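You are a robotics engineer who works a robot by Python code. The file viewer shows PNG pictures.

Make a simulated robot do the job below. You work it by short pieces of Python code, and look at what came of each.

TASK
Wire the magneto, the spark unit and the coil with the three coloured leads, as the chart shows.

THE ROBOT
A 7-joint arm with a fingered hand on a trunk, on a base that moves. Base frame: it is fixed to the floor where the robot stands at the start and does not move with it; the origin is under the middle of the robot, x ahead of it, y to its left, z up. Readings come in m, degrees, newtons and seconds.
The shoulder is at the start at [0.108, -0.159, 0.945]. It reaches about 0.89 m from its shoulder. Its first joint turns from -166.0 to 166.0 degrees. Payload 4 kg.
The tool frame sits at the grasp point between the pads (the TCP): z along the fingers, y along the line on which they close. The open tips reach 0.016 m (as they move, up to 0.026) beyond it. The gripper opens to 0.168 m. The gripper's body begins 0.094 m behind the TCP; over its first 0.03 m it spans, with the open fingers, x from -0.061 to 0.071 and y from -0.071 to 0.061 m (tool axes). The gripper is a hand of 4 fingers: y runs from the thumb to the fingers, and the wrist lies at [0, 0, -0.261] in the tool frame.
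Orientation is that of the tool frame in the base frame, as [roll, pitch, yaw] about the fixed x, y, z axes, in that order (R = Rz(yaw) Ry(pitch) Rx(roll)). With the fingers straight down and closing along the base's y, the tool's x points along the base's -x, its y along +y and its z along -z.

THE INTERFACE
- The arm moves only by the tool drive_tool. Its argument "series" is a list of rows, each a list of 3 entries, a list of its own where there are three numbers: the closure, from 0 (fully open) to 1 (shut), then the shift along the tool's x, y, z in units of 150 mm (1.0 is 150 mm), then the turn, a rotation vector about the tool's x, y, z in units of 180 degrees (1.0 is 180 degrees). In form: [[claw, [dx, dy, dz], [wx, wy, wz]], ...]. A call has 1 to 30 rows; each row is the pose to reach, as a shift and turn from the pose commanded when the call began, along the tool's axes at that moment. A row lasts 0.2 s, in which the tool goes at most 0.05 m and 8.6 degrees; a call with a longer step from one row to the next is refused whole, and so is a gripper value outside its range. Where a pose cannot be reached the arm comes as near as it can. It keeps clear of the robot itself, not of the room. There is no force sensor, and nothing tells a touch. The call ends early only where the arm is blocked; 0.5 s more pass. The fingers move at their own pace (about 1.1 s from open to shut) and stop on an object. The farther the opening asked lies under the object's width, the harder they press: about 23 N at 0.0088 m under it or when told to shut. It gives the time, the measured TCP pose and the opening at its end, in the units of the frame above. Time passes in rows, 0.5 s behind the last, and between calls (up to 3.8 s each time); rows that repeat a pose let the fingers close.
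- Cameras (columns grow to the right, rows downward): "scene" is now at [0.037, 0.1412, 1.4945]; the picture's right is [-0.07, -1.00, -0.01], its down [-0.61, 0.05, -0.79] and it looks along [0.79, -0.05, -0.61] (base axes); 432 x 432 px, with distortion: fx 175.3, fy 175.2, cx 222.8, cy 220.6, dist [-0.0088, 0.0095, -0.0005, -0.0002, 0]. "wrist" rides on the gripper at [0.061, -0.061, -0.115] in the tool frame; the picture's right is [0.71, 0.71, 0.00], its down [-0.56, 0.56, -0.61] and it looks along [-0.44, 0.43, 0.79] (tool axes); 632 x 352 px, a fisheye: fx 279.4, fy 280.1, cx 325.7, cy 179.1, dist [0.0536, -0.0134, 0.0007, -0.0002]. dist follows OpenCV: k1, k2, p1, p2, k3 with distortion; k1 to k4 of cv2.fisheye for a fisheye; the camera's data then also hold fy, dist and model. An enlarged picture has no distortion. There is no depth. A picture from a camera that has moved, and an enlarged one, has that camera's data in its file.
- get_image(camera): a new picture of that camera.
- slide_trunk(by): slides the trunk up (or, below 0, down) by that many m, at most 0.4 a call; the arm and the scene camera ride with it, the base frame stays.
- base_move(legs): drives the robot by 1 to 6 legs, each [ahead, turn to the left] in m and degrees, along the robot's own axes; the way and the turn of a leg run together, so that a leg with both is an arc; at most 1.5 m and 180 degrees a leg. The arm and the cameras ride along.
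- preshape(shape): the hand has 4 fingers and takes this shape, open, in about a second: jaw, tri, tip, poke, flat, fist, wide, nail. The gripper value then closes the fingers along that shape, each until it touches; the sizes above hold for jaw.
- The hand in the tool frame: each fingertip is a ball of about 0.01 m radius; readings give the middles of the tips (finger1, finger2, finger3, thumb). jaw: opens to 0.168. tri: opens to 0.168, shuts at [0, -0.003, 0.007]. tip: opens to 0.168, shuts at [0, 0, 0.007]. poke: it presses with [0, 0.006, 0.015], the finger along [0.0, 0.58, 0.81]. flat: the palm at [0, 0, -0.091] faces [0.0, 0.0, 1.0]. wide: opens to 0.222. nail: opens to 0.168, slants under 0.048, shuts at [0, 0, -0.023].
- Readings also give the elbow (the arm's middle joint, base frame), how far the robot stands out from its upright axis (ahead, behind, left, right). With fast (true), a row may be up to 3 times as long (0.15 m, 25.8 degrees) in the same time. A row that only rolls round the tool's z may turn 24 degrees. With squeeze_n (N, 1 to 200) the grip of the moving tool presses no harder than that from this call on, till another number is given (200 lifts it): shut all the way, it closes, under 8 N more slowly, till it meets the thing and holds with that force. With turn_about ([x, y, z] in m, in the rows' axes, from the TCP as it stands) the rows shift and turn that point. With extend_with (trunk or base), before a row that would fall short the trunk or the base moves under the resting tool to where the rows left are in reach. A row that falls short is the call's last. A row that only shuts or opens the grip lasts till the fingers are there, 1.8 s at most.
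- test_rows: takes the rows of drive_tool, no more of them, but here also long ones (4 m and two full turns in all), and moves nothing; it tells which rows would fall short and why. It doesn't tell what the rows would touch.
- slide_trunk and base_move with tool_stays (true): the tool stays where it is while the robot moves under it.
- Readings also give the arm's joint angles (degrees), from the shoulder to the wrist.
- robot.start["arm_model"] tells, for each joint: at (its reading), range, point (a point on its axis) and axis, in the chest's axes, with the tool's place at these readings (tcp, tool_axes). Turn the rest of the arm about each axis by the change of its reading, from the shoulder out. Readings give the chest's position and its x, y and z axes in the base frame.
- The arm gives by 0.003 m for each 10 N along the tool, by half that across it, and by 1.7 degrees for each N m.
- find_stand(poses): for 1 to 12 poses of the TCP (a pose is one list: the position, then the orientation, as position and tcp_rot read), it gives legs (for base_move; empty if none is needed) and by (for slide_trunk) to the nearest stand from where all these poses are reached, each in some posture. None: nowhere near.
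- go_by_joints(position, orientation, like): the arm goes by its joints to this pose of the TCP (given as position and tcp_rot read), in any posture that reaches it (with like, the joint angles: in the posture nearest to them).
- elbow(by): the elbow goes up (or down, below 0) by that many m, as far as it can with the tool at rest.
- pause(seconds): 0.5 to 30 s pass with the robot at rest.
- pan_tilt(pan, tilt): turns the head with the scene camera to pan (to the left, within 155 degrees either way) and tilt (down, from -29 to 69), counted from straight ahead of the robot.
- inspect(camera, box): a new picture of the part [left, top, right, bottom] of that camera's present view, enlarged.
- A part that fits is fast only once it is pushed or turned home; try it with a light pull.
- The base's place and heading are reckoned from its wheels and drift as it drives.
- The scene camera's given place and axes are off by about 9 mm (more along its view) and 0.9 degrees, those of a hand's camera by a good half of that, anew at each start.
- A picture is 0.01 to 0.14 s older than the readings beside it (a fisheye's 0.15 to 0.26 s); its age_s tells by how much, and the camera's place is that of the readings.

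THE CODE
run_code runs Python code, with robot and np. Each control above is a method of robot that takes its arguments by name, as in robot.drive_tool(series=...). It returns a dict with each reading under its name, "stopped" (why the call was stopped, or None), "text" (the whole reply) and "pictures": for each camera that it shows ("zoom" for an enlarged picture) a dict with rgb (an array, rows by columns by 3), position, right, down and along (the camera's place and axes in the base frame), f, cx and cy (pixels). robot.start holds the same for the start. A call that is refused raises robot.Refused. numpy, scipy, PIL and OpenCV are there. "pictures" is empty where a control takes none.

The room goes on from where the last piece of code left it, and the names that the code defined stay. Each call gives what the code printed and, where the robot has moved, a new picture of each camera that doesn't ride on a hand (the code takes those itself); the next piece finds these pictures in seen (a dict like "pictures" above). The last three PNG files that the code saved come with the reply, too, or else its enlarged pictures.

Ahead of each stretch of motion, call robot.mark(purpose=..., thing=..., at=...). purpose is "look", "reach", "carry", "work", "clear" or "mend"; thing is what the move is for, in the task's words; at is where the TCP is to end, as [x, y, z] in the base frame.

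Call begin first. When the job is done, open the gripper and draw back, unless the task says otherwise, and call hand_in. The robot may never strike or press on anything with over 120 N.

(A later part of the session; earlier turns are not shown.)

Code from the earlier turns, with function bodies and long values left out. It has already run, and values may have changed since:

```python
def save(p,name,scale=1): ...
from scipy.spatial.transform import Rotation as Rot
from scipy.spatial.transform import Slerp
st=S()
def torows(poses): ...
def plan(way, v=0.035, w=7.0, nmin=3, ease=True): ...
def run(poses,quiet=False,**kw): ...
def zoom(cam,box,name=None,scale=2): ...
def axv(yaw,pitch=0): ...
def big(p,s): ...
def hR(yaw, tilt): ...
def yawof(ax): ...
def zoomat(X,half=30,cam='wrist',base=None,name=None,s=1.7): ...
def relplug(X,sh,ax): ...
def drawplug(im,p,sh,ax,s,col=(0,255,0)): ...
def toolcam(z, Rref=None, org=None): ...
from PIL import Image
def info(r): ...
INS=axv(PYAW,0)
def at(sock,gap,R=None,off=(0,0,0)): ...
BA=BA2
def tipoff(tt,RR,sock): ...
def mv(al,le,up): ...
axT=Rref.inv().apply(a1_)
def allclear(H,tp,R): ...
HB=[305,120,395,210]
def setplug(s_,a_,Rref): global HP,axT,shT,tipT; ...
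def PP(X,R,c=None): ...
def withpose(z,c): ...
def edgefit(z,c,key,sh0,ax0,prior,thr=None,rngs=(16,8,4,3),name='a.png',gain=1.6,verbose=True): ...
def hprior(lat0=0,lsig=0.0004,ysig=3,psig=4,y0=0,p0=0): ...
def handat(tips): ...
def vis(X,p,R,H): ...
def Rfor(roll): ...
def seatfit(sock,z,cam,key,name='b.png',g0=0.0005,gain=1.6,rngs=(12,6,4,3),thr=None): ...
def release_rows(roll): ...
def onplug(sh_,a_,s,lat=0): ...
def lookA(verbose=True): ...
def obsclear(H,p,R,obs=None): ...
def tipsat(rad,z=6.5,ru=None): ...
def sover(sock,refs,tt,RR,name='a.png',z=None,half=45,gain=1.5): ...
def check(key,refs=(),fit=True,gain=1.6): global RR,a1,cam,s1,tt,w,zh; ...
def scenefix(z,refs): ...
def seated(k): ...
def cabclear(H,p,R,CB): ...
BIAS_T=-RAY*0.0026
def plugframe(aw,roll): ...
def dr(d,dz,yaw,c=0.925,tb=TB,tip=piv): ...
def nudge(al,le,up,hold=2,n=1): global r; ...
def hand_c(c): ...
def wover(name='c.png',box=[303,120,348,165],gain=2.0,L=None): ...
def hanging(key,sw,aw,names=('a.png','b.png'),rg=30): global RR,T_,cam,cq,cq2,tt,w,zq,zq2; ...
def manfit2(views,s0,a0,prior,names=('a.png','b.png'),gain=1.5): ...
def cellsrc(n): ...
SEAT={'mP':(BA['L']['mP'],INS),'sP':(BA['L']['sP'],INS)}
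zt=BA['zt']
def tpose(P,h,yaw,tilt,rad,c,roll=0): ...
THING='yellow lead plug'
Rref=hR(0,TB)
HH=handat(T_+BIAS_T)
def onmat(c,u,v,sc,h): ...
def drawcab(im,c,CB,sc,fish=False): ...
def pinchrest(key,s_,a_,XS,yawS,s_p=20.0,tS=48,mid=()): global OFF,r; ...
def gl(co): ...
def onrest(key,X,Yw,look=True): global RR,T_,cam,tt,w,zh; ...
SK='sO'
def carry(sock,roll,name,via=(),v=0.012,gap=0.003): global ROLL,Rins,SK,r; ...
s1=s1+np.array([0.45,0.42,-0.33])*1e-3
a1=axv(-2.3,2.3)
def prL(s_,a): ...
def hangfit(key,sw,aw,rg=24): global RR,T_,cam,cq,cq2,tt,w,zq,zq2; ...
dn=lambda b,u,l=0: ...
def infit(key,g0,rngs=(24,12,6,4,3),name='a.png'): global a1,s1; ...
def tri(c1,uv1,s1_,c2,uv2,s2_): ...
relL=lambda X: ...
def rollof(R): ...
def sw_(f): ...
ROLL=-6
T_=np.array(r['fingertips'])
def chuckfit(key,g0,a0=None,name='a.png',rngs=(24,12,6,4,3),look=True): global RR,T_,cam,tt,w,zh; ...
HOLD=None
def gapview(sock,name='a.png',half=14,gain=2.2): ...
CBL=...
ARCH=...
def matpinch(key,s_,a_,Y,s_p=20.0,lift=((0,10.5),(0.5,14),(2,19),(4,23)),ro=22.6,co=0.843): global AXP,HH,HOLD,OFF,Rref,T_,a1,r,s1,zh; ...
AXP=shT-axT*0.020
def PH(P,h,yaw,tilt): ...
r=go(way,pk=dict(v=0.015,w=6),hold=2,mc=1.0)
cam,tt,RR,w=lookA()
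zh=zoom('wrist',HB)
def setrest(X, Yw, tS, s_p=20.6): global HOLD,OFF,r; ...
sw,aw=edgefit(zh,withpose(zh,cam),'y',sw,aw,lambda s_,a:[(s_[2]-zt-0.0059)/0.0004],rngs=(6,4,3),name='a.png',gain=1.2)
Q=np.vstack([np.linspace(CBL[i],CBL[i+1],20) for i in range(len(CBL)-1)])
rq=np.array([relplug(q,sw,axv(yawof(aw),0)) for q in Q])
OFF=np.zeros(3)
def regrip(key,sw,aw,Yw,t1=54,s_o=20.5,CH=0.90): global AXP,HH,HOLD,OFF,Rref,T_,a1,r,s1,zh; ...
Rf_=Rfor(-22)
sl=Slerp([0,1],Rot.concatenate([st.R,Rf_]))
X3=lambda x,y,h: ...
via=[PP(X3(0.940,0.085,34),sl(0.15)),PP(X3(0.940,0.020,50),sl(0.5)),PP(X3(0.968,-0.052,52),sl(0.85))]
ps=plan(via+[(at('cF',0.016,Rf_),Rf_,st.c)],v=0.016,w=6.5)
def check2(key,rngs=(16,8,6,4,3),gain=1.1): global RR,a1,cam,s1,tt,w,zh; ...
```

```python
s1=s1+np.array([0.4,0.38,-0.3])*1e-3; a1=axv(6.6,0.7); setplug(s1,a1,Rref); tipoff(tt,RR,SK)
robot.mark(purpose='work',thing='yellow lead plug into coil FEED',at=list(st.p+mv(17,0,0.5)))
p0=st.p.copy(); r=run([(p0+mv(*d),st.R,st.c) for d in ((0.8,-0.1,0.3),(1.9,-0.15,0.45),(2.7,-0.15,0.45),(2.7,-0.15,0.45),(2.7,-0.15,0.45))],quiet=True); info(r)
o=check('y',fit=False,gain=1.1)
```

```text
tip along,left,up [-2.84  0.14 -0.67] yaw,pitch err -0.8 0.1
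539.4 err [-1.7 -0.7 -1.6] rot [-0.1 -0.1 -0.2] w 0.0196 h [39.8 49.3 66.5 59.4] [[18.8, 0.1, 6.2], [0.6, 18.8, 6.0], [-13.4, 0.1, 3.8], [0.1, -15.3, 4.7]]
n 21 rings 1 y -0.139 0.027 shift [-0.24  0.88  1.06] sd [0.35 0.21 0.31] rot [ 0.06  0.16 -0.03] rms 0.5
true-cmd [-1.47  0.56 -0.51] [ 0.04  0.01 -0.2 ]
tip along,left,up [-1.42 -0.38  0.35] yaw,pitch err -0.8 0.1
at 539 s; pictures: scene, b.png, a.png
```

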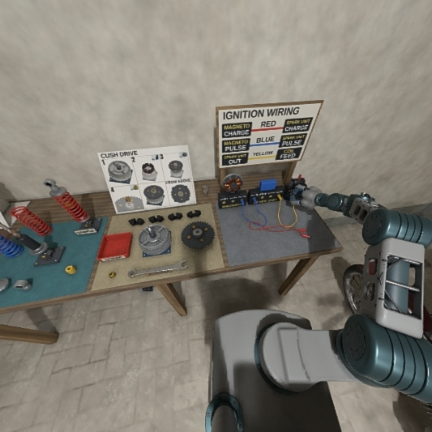

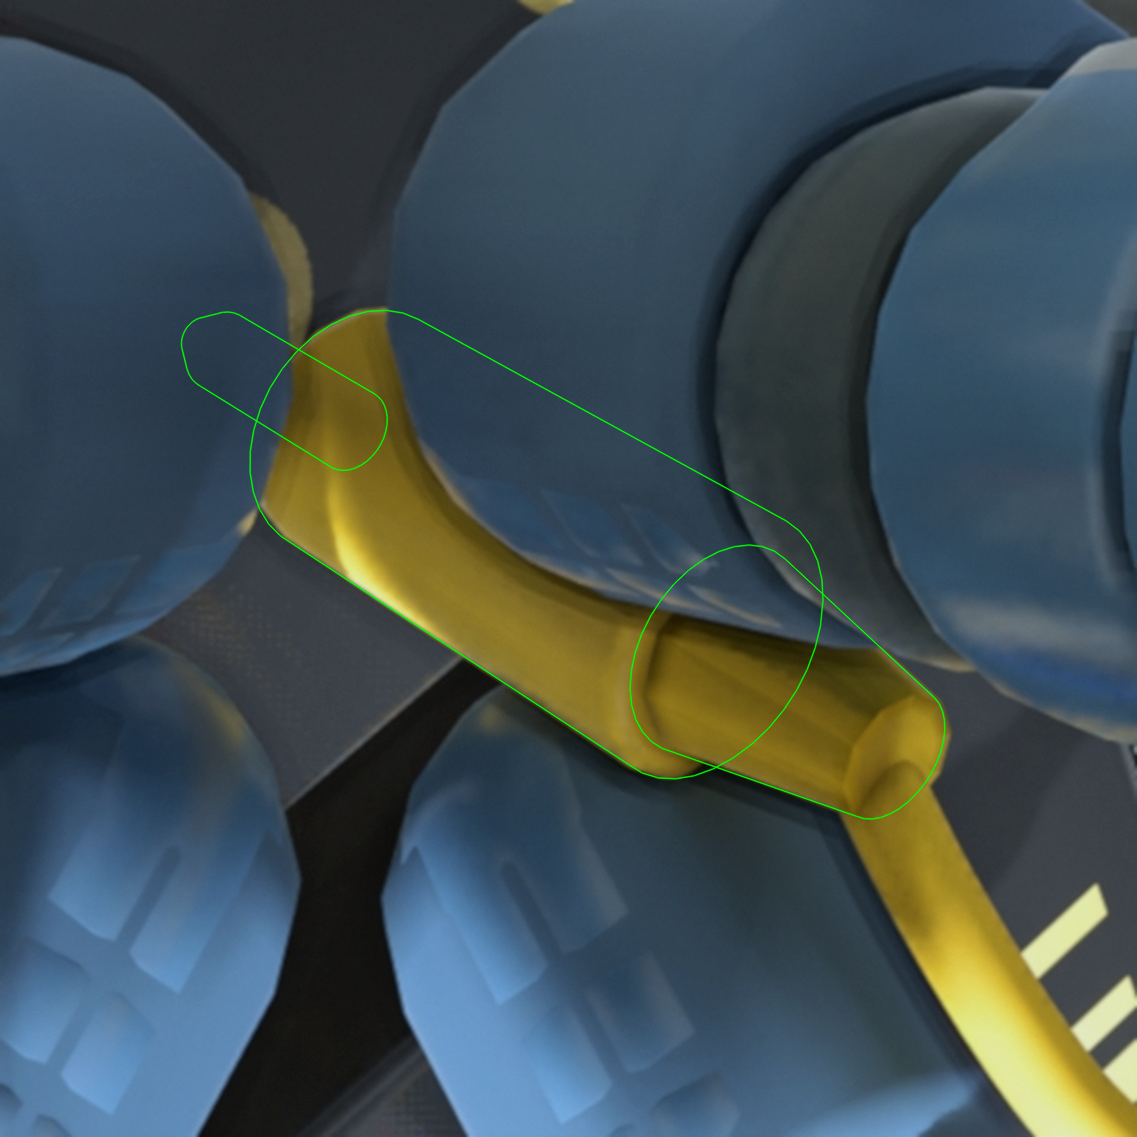

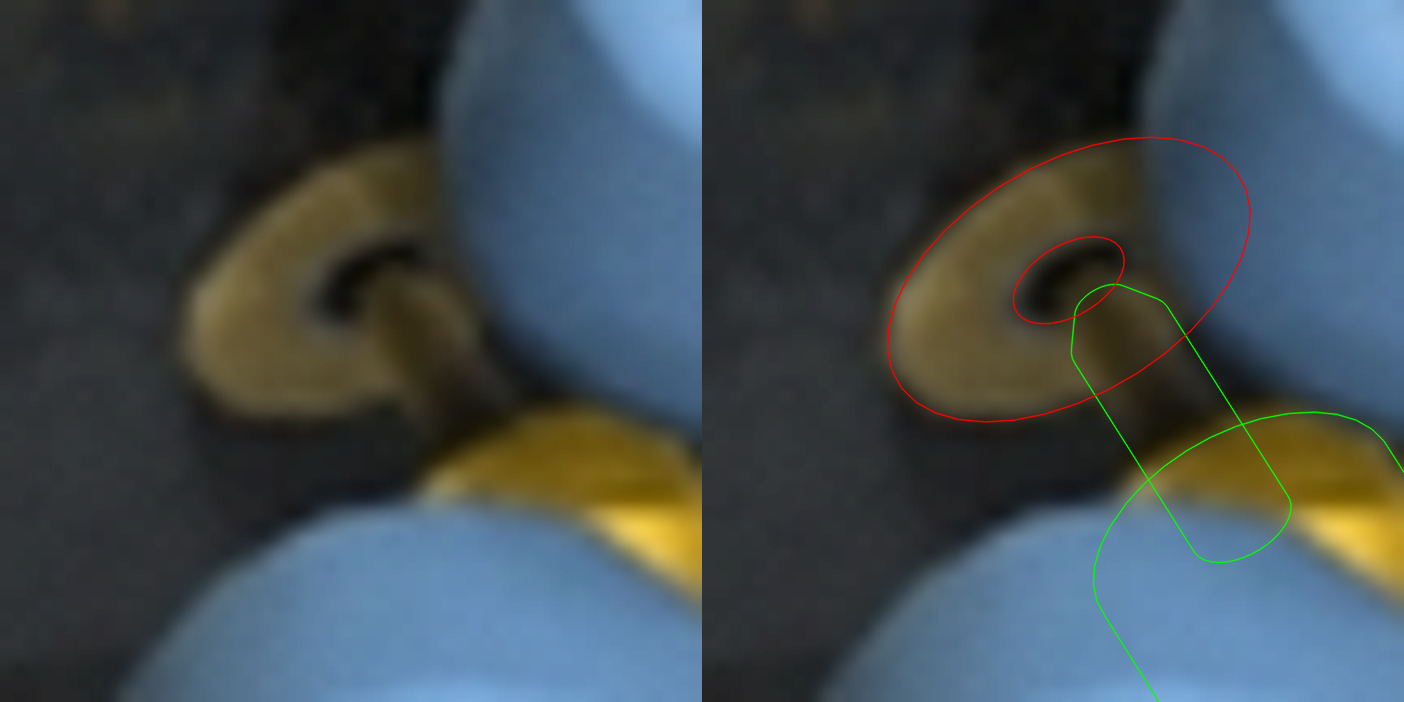

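```python
s1=s1+np.array([0.3,0.15,-0.15])*1e-3; setplug(s1,a1,Rref)
p0=st.p.copy(); r=run([(p0+mv(*d),st.R,st.c) for d in ((0.2,0.3,-0.25),(0.9,0.35,-0.3),(1.9,0.35,-0.3),(2.5,0.35,-0.3),(2.5,0.35,-0.3))],quiet=True); info(r)
o=check('y',fit=False,gain=1.1)
```

```text
540.5 err [-1.3  0.4 -0.3] rot [-0.1 -0.1 -0.2] w 0.0196 h [41.5 50.3 67.5 60.4] [[17.7, -0.3, 6.7], [0.6, 18.8, 6.0], [-13.4, 0.1, 3.8], [0.1, -15.3, 4.7]]
n 21 rings 1 y -0.139 0.027 shift [-0.39  1.17  0.63] sd [0.35 0.21 0.3 ] rot [ 0.16  0.14 -0.  ] rms 0.52
true-cmd [-1.07  1.08 -0.21] [ 0.03 -0.02 -0.22]
tip along,left,up [1.78 0.65 0.28] yaw,pitch err -0.8 0.1
at 541 s; pictures: scene, b.png, a.png
```

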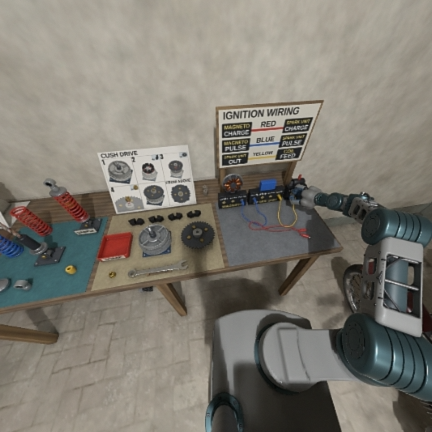

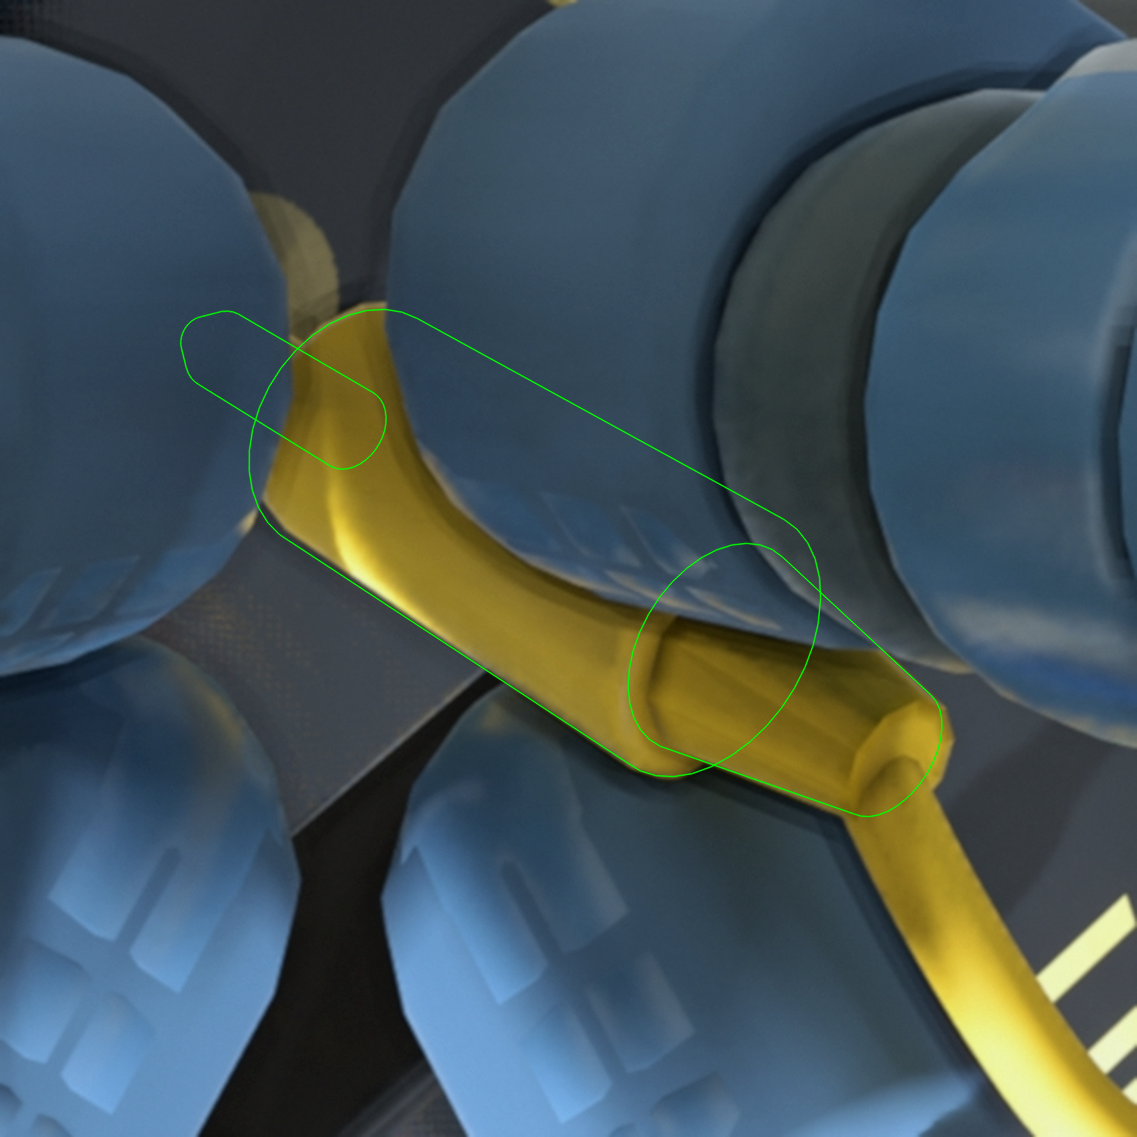

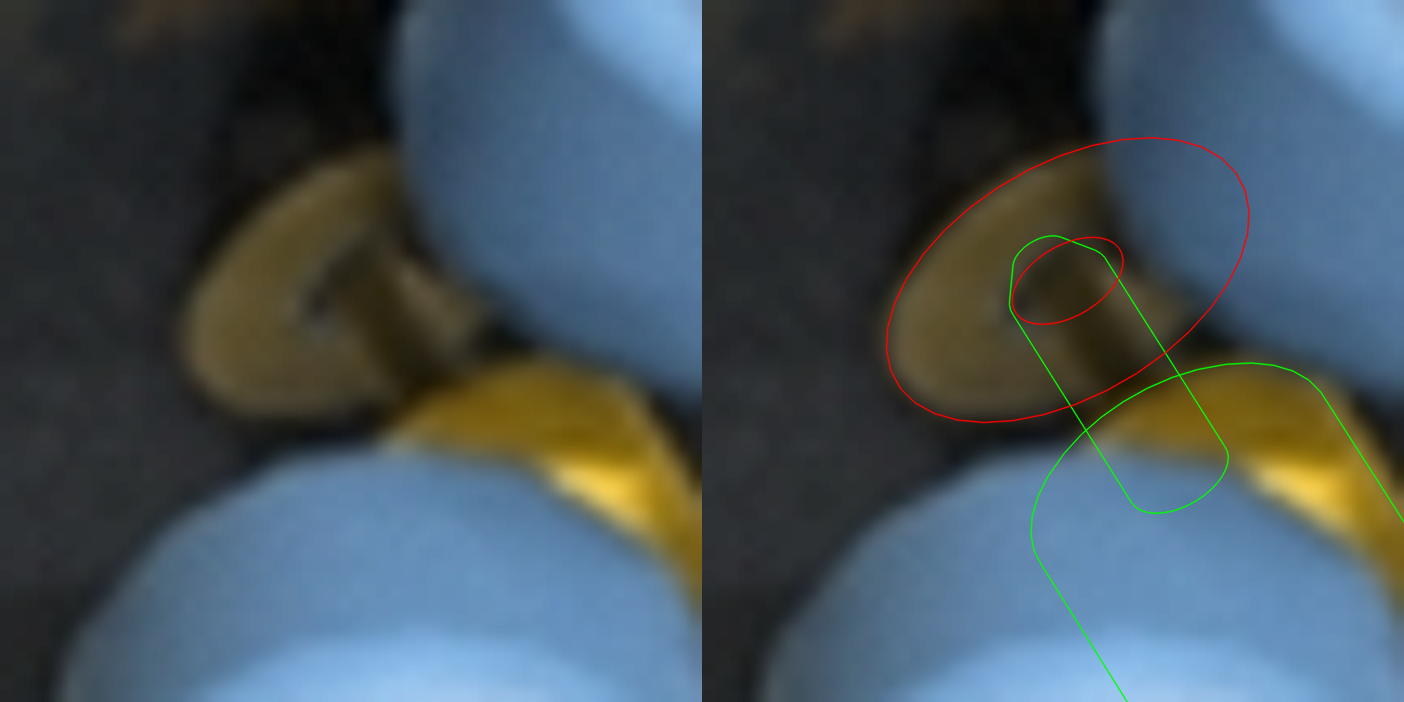

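```python
p0=st.p.copy()
r=run([(p0+mv(a,l,u),st.R,0.95) for a,l,u in ((0.3,-0.1,-0.7),(1.0,-0.2,-1.4),(2.6,-0.2,-1.6),(4.6,-0.2,-1.6),(6.6,-0.2,-1.6),(7.6,-0.2,-1.6))],quiet=True,squeeze_n=18); info(r)
sw,aw=chuckfit('y',6.0,rngs=(36,20,10,6,4,3))
if sw is not None: F_=plugframe(aw,ROLL); print([(F_.inv().apply(tt+RR.apply(t+BIAS_T)-sw)*1e3).round(1) for t in T_],allclear(handat(T_),tt,RR))
L=BA['L'][SK]; zq2=zoomat(L-INS*0.02,8,'scene'); cq2=scenefix(zq2,()); im=np.clip(big(zq2,2.4)*1.3,0,255).astype(np.uint8)
if sw is not None: drawplug(im,cq2,sw,aw,2.4)
Image.fromarray(im).save('b.png')
```

```text
546.8 err [-2.  -0.6 -1. ] rot [-0.  -0.  -0.2] w 0.0201 h [41.2 49.4 62.3 58.3] [[16.0, 0.7, 5.1], [-0.5, 18.5, 5.2], [-7.7, 0.1, 0.9], [-0.2, -9.9, 2.3]]
n 21 rings 1 y -0.139 0.027 shift [0.58 0.77 0.06] sd [0.34 0.19 0.29] rot [0.09 0.1  0.01] rms 0.45
true-cmd [-2.96  0.58  0.49] [ 0.12  0.18 -0.06]
sh [1048.56  -77.14  848.12] yaw,pitch [-1.4 -0.5] sd [0.56 0.29 0.13 0.92 0.46] n 60 rms 0.058 tip [1061.95  -77.46  848.01] s23 [1025.57  -76.57  848.31]
gap 6.79 yaw,pitch err -0.3 -0.5 balls s [np.float64(22.8), np.float64(20.3), np.float64(14.8), np.float64(14.1)]
[array([-22.8, -11.3,   2.8]), array([-20.3,  12.9,   2. ]), array([-14.8,   4.2,  19.4]), array([-14.1,  -8.4,  20.1])] {'coilbox': np.float64(8.7), 'coil': np.float64(18.0)}
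at 550 s; pictures: scene, a.png, b.png
```

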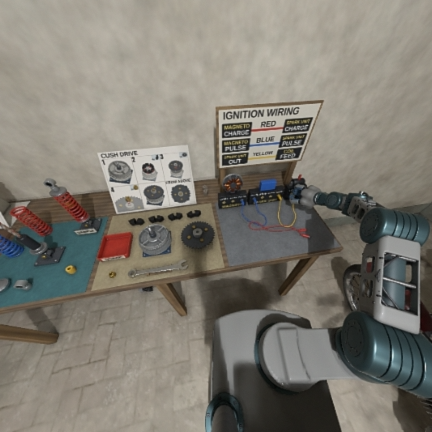

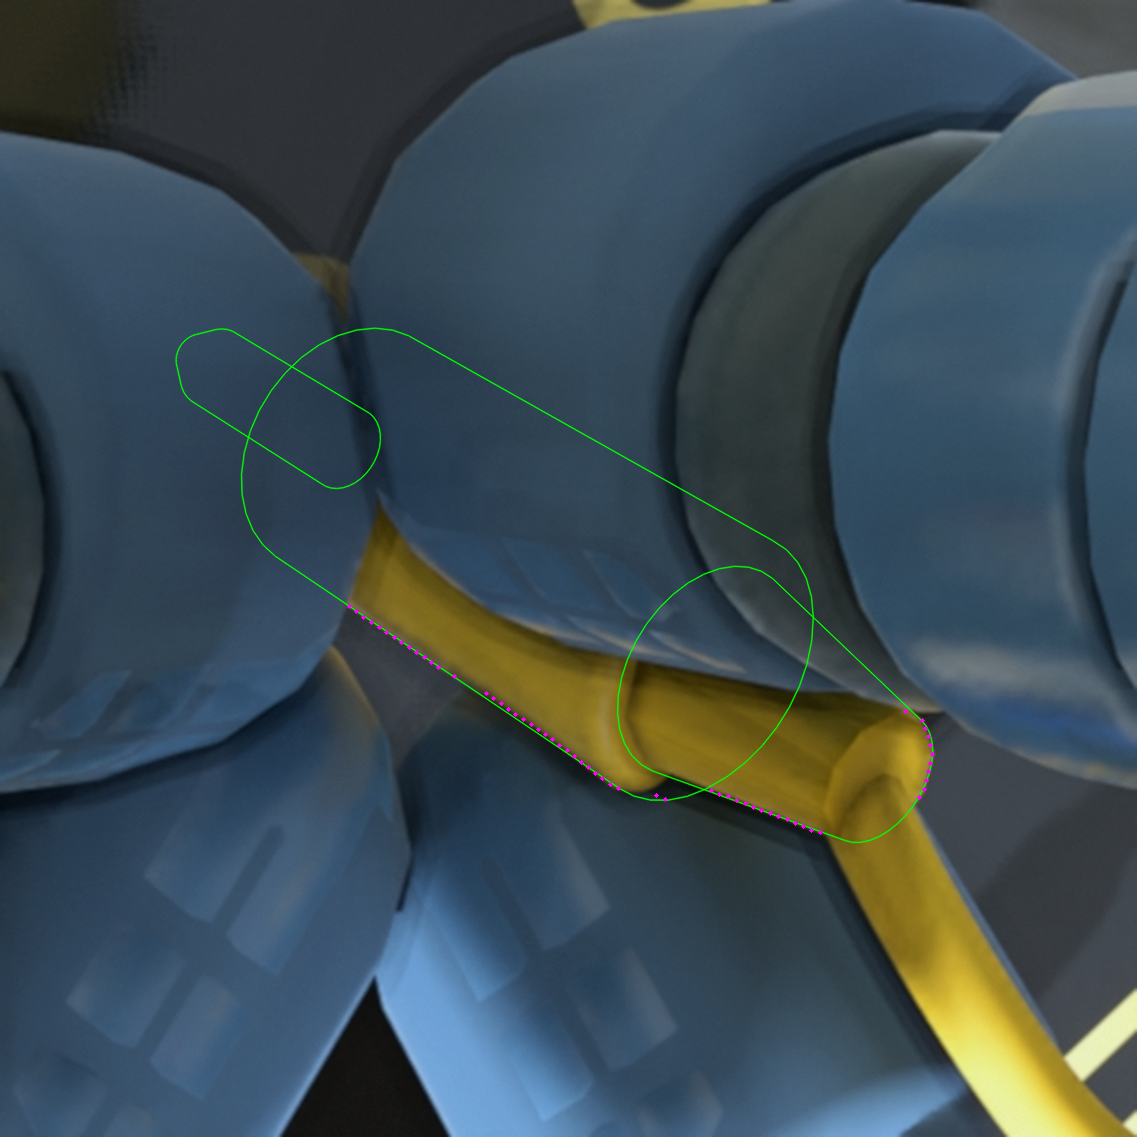

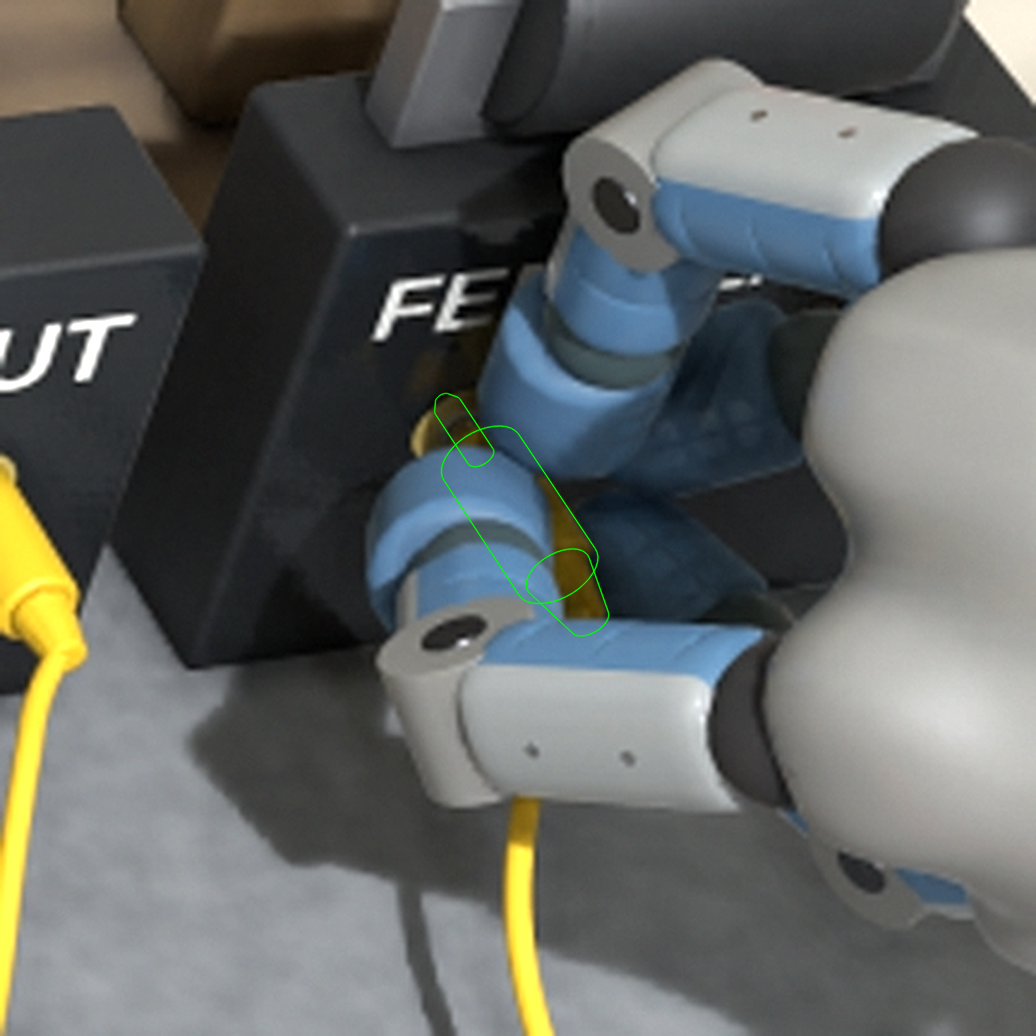

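```python
import inspect as _i
p0=st.p.copy()
robot.mark(purpose='work',thing='yellow lead plug, push home into coil socket',at=list(p0+mv(10.3,0,-0.3)))
r=run([(p0+mv(a,0,-0.3*min(1,a/4)),st.R,0.95) for a in (1,2.6,4.4,6.2,8,9.6,10.3,10.3)],quiet=True,squeeze_n=18); info(r)
s_,a_=chuckfit('y',0.6)
print('true-cmd',((tt-st.p)*1e3).round(2), allclear(handat(T_+BIAS_T),tt,RR))
gapview('cF','b.png')
```

```text
552.1 err [-5.  -1.1 -0.5] rot [-0.   0.2 -0.2] w 0.0201 h [41.4 49.6 62.5 58.5] [[16.0, 0.7, 5.1], [-0.5, 18.5, 5.2], [-7.7, 0.1, 0.9], [-0.2, -9.9, 2.3]]
n 19 rings 1 y -0.139 0.027 shift [-0.6   1.72  0.34] sd [0.35 0.2  0.3 ] rot [ 0.08  0.12 -0.  ] rms 0.57
true-cmd [-6.02  0.46  0.02] [ 0.2   0.38 -0.02]
sh [1055.33  -77.4   847.79] yaw,pitch [-1.4  0.5] sd [0.48 0.27 0.13 0.94 0.47] n 60 rms 0.056 tip [1068.72  -77.72  847.91] s23 [1032.33  -76.84  847.59]
gap 0.02 yaw,pitch err -0.3 0.5 balls s [np.float64(22.4), np.float64(19.8), np.float64(14.0), np.float64(13.4)]
true-cmd [-6.02  0.46  0.02] {'coilbox': np.float64(2.7), 'coil': np.float64(11.6)}
at 556 s; pictures: scene, a.png, b.png
```

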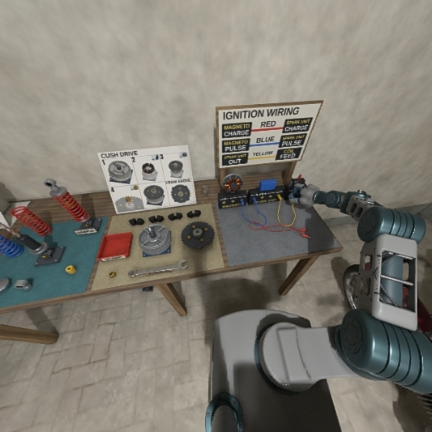

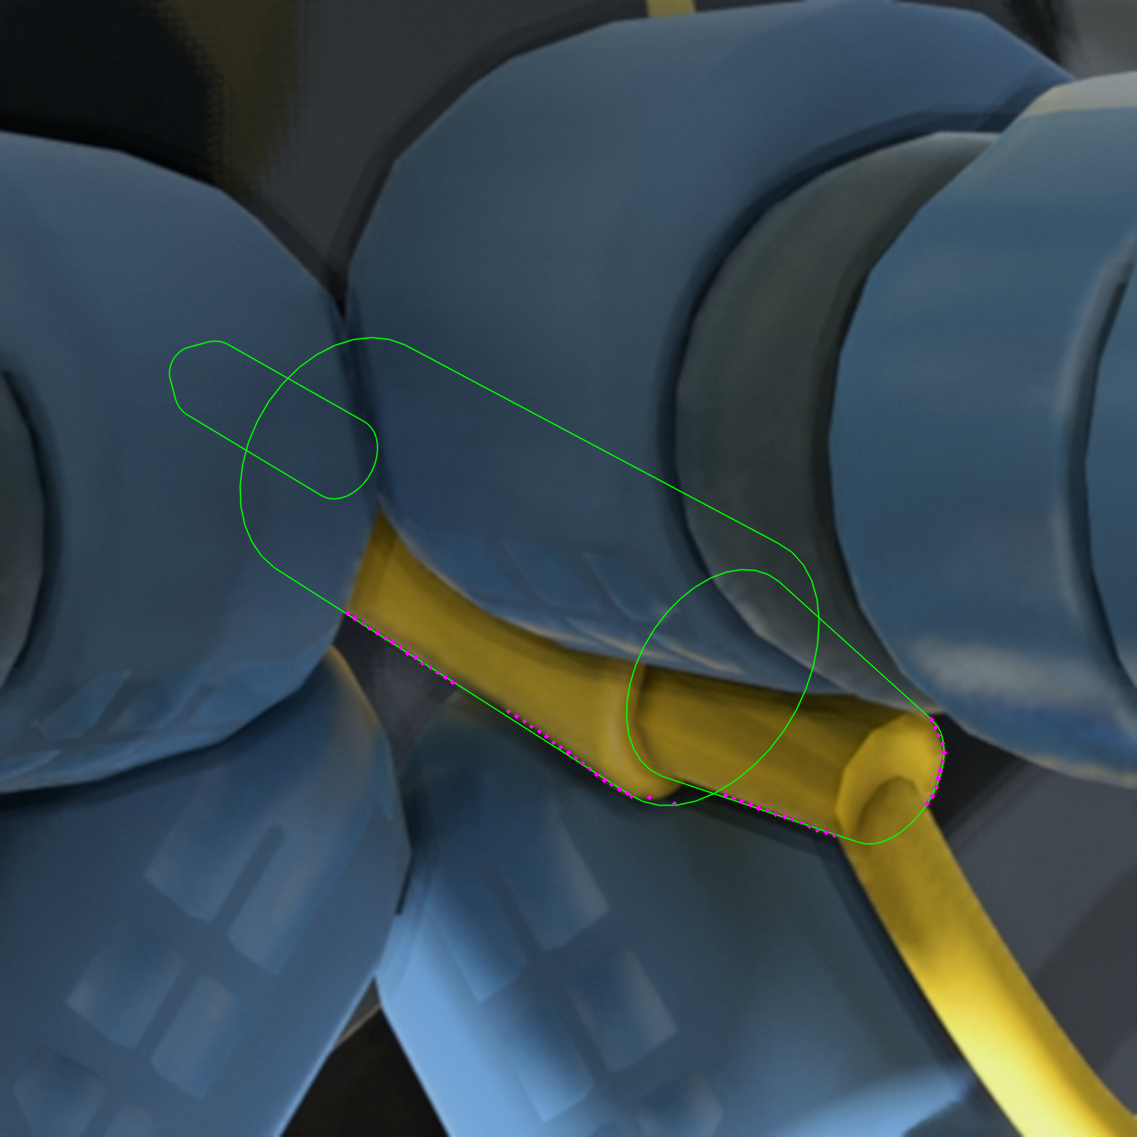

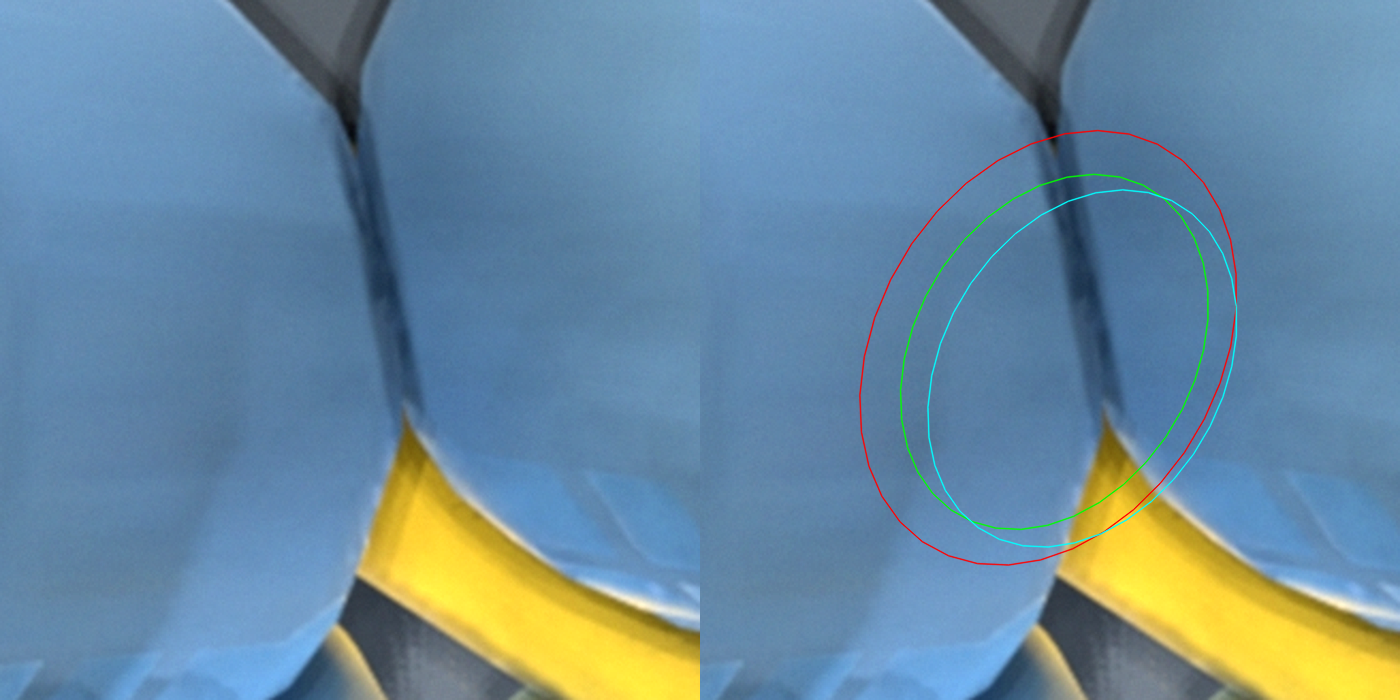

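```python
p0=st.p.copy()
r=run([(p0+mv(a,0,0),st.R,0.95) for a in (0.8,1.4,1.4)],quiet=True); info(r)
s_,a_=chuckfit('y',0.1)
print('true-cmd',((tt-st.p)*1e3).round(2), allclear(handat(T_+BIAS_T),tt,RR)); lag=-(tt-st.p)@INS*1e3; tA=tt.copy()
```

```text
558.4 err [-6.2 -1.2 -0.5] rot [0.2 0.2 0.1] w 0.0201 h [41.4 49.7 62.5 58.4] [[16.0, 0.7, 5.1], [-0.5, 18.5, 5.2], [-7.7, 0.1, 0.9], [-0.2, -9.9, 2.3]]
n 19 rings 1 y -0.139 0.027 shift [-0.62  1.68  0.36] sd [0.35 0.19 0.3 ] rot [ 0.07  0.09 -0.  ] rms 0.57
true-cmd [-7.23  0.4   0.02] [ 0.2   0.44 -0.04]
sh [1055.36  -77.4   847.78] yaw,pitch [-1.3  0.5] sd [0.48 0.27 0.12 0.95 0.48] n 57 rms 0.052 tip [1068.76  -77.71  847.9 ] s23 [1032.37  -76.87  847.58]
gap -0.02 yaw,pitch err -0.2 0.5 balls s [np.float64(22.3), np.float64(19.6), np.float64(13.8), np.float64(13.2)]
true-cmd [-7.23  0.4   0.02] {'coilbox': np.float64(2.6), 'coil': np.float64(11.4)}
at 561 s; pictures: scene, a.png
```

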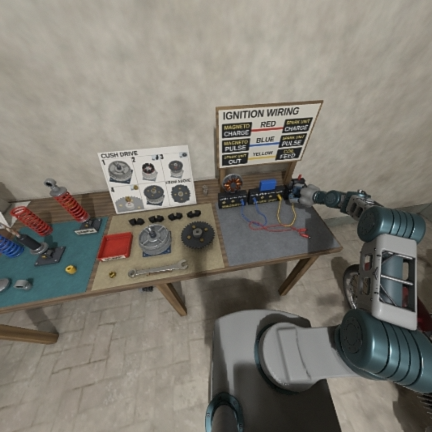

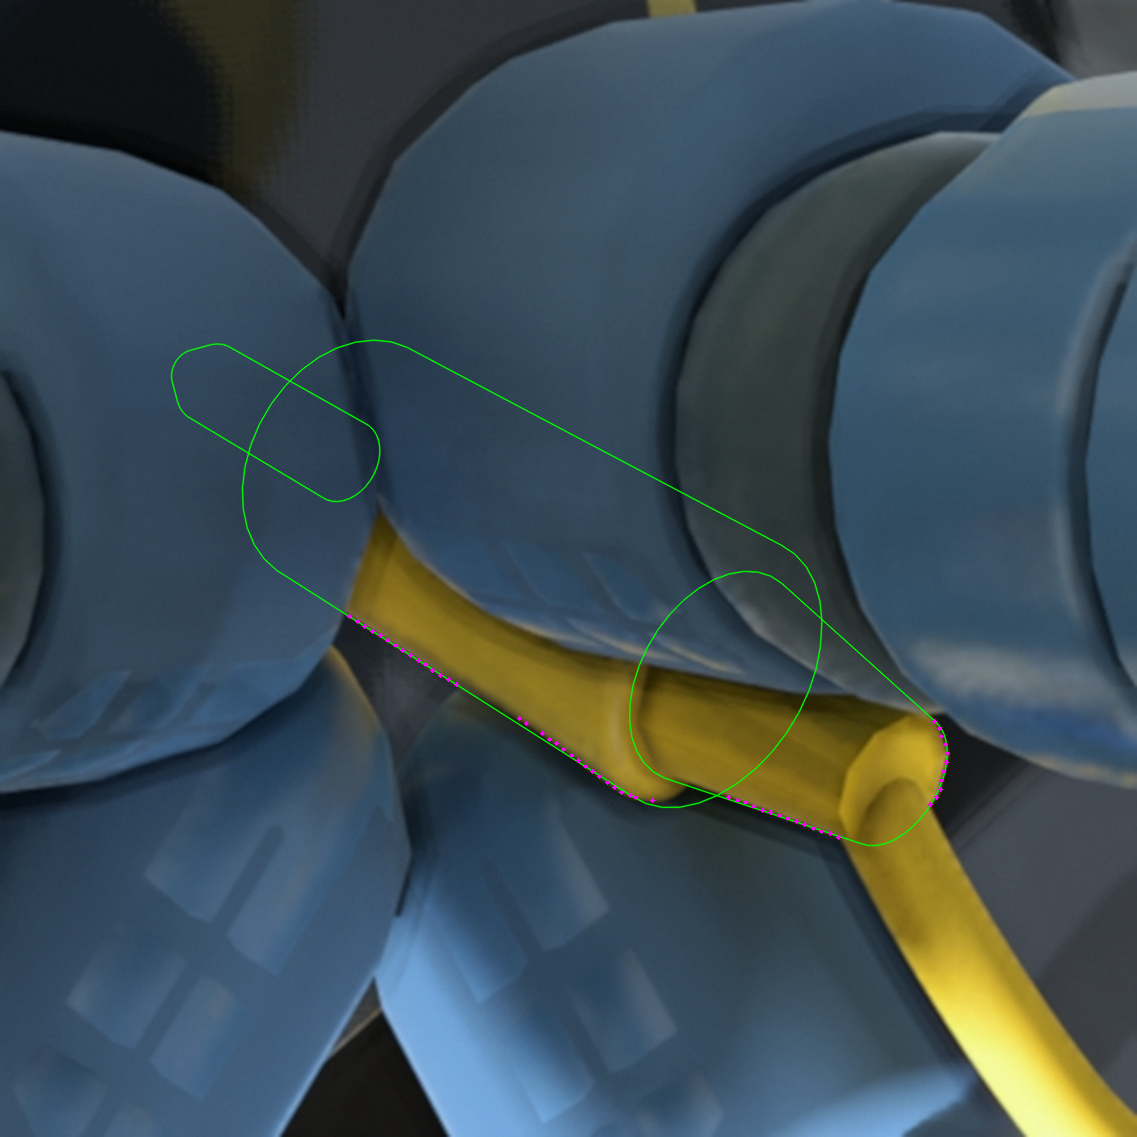

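```python
p0=st.p.copy(); back=lag+1.9
robot.mark(purpose='work',thing=THING+', light pull',at=list(p0+mv(-back,0,0)))
r=run([(p0+mv(-back*f,0,0.1*f),st.R,st.c) for f in (0.25,0.6,0.9,1,1)],quiet=True); info(r)
s_,a_=chuckfit('y',0.1)
print('hand moved back',round(-(tt-tA)@INS*1e3,2))
```

```text
562.0 err [ 0.5  0.4 -0.1] rot [-0.2 -0.3 -0.1] w 0.0201 h [41.9 50.1 63.  59. ] [[16.0, 0.7, 5.1], [-0.5, 18.5, 5.2], [-7.7, 0.1, 0.9], [-0.2, -9.9, 2.3]]
n 19 rings 1 y -0.139 0.027 shift [0.77 1.56 0.54] sd [0.35 0.2  0.31] rot [0.12 0.1  0.  ] rms 0.56
true-cmd [0.61 1.11 0.13] [-0.06 -0.11 -0.17]
sh [1054.54  -77.33  847.87] yaw,pitch [-1.5 -0.3] sd [0.51 0.27 0.13 0.95 0.47] n 57 rms 0.057 tip [1067.93  -77.68  847.81] s23 [1031.55  -76.74  847.97]
gap 0.81 yaw,pitch err -0.4 -0.3 balls s [np.float64(22.6), np.float64(20.1), np.float64(14.6), np.float64(13.9)]
hand moved back 1.31
at 564 s; pictures: scene, a.png
```

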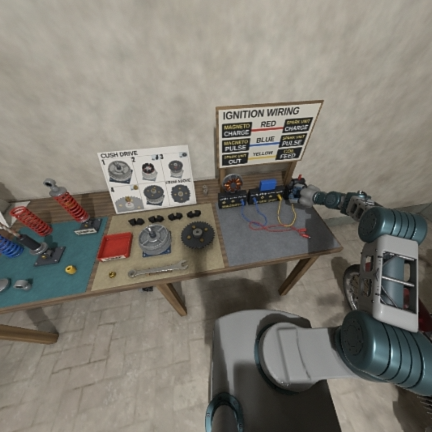

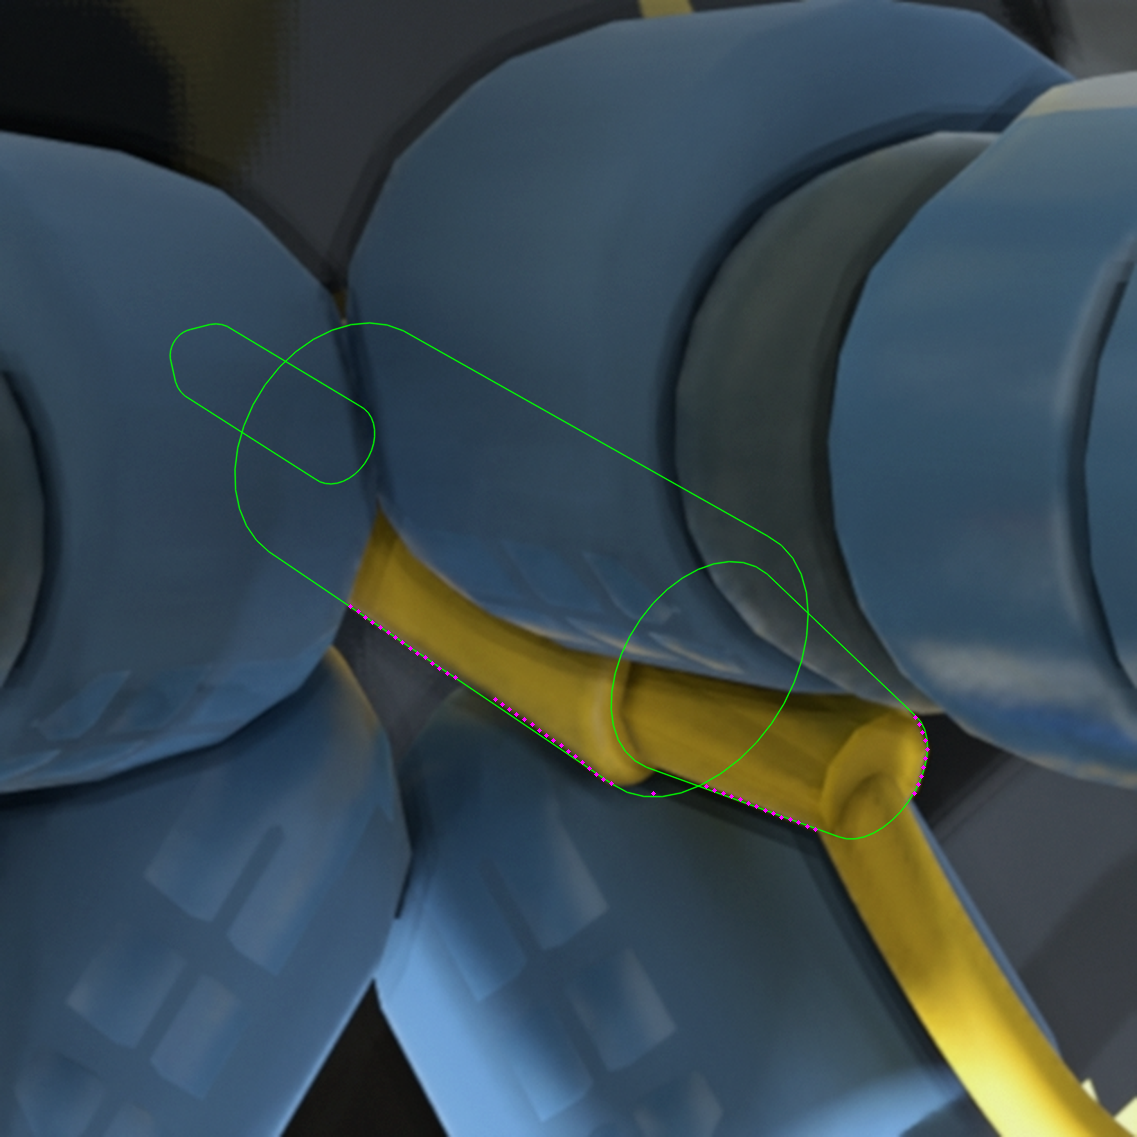

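```python
rows,up=release_rows(ROLL); HOLD=None
robot.mark(purpose='clear',thing='yellow lead plug',at=list(rows[-1][0]))
r=run(rows[:3],quiet=True,squeeze_n=200); info(r)
cam,tt,RR,w=lookA(); zh=zoom('wrist',HB); T_=np.array(r['fingertips'])
seatfit('cF',zh,cam,'y',name='b.png',rngs=(16,8,6,4),gain=1.2); gapview('cF','a.png')
```

```text
566.0 err [-1.2 -0.   0.7] rot [-0.1 -0.1 -0.3] w 0.0262 h [37.4 48.9 73.6 61.6] [[22.8, 0.5, 6.7], [0.3, 23.3, 7.0], [-24.4, 0.3, 8.4], [-0.6, -23.9, 7.9]]
n 19 rings 1 y -0.139 0.027 shift [0.2  0.74 1.03] sd [0.36 0.22 0.32] rot [ 0.14  0.11 -0.01] rms 0.53
true-cmd [-0.81  1.12 -0.03] [ 0.   -0.05 -0.29]
shoulder along,left,up [-1.37 -0.34 -0.13] yaw,pitch 0.4 1.0
at 566 s; pictures: scene, b.png, a.png
```

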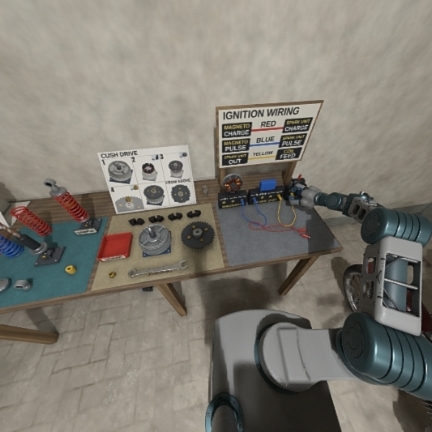

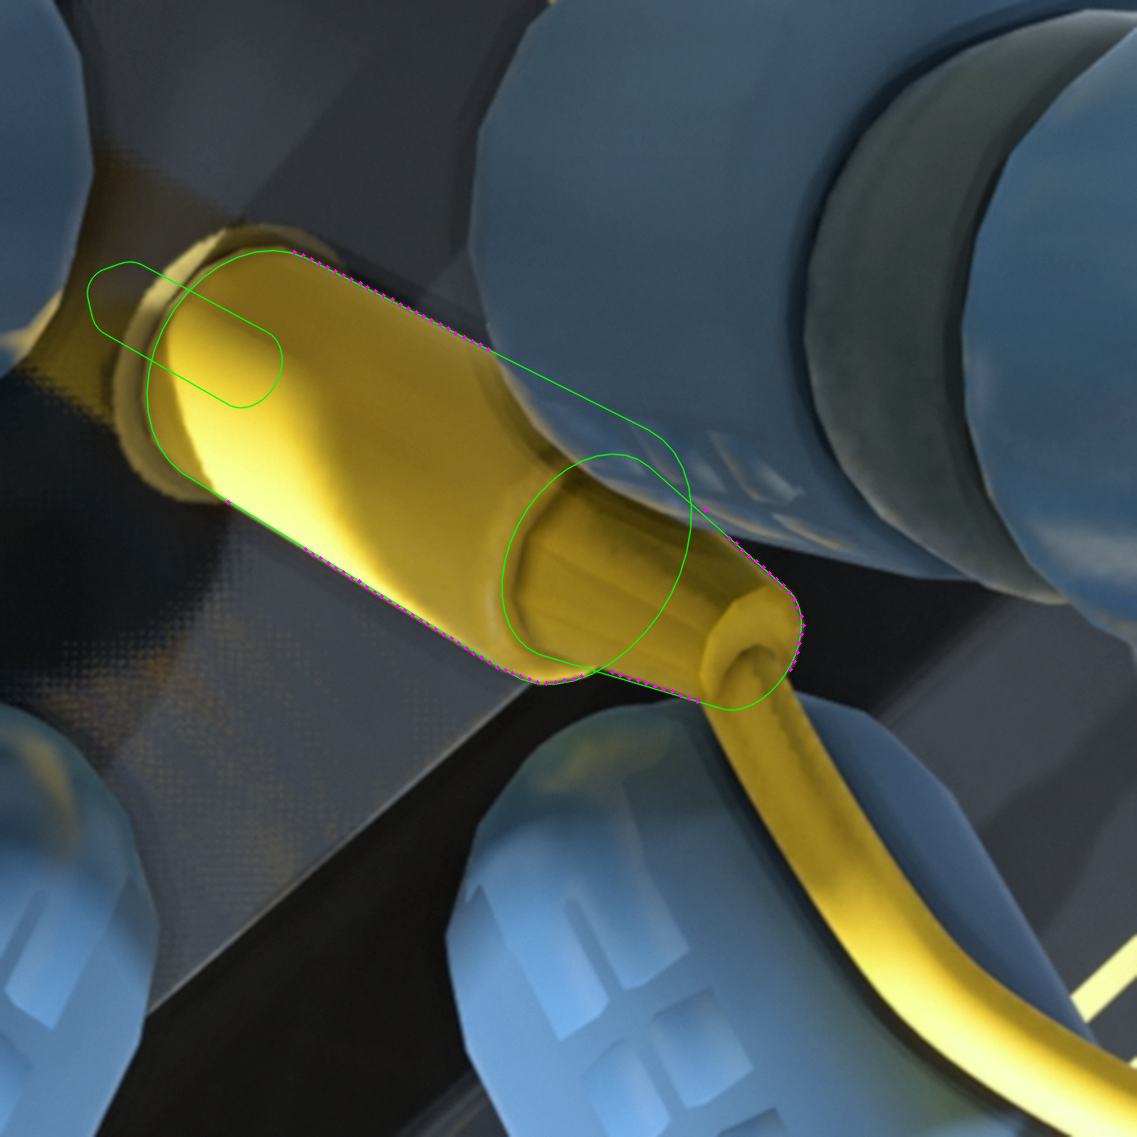

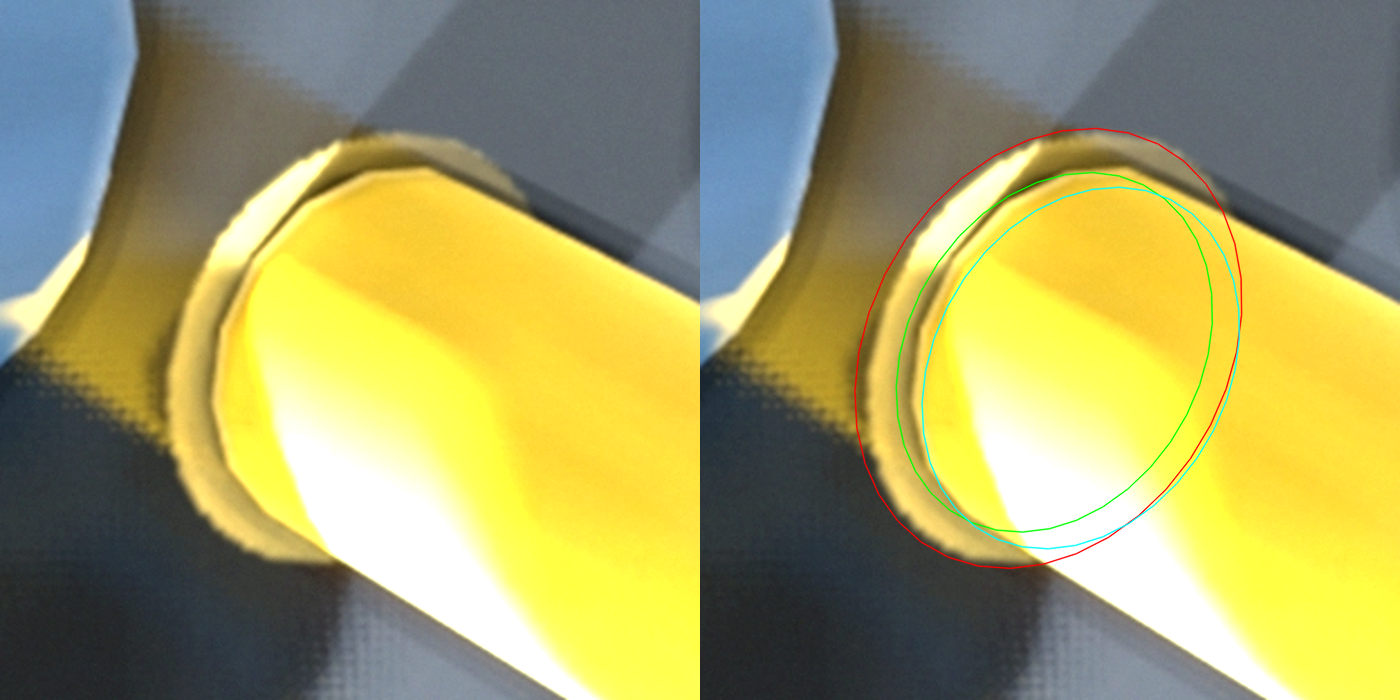

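```python
SEAT['cF']=(BA['L']['cF'],INS)
z=zoom('scene',[230,175,320,265],'a.png',2.8)
z2=zoom('scene',[280,212,316,248],'b.png',2.8)
save(w,'c.png',2)
```

```text
at 566 s; pictures: a.png, b.png, c.png
```

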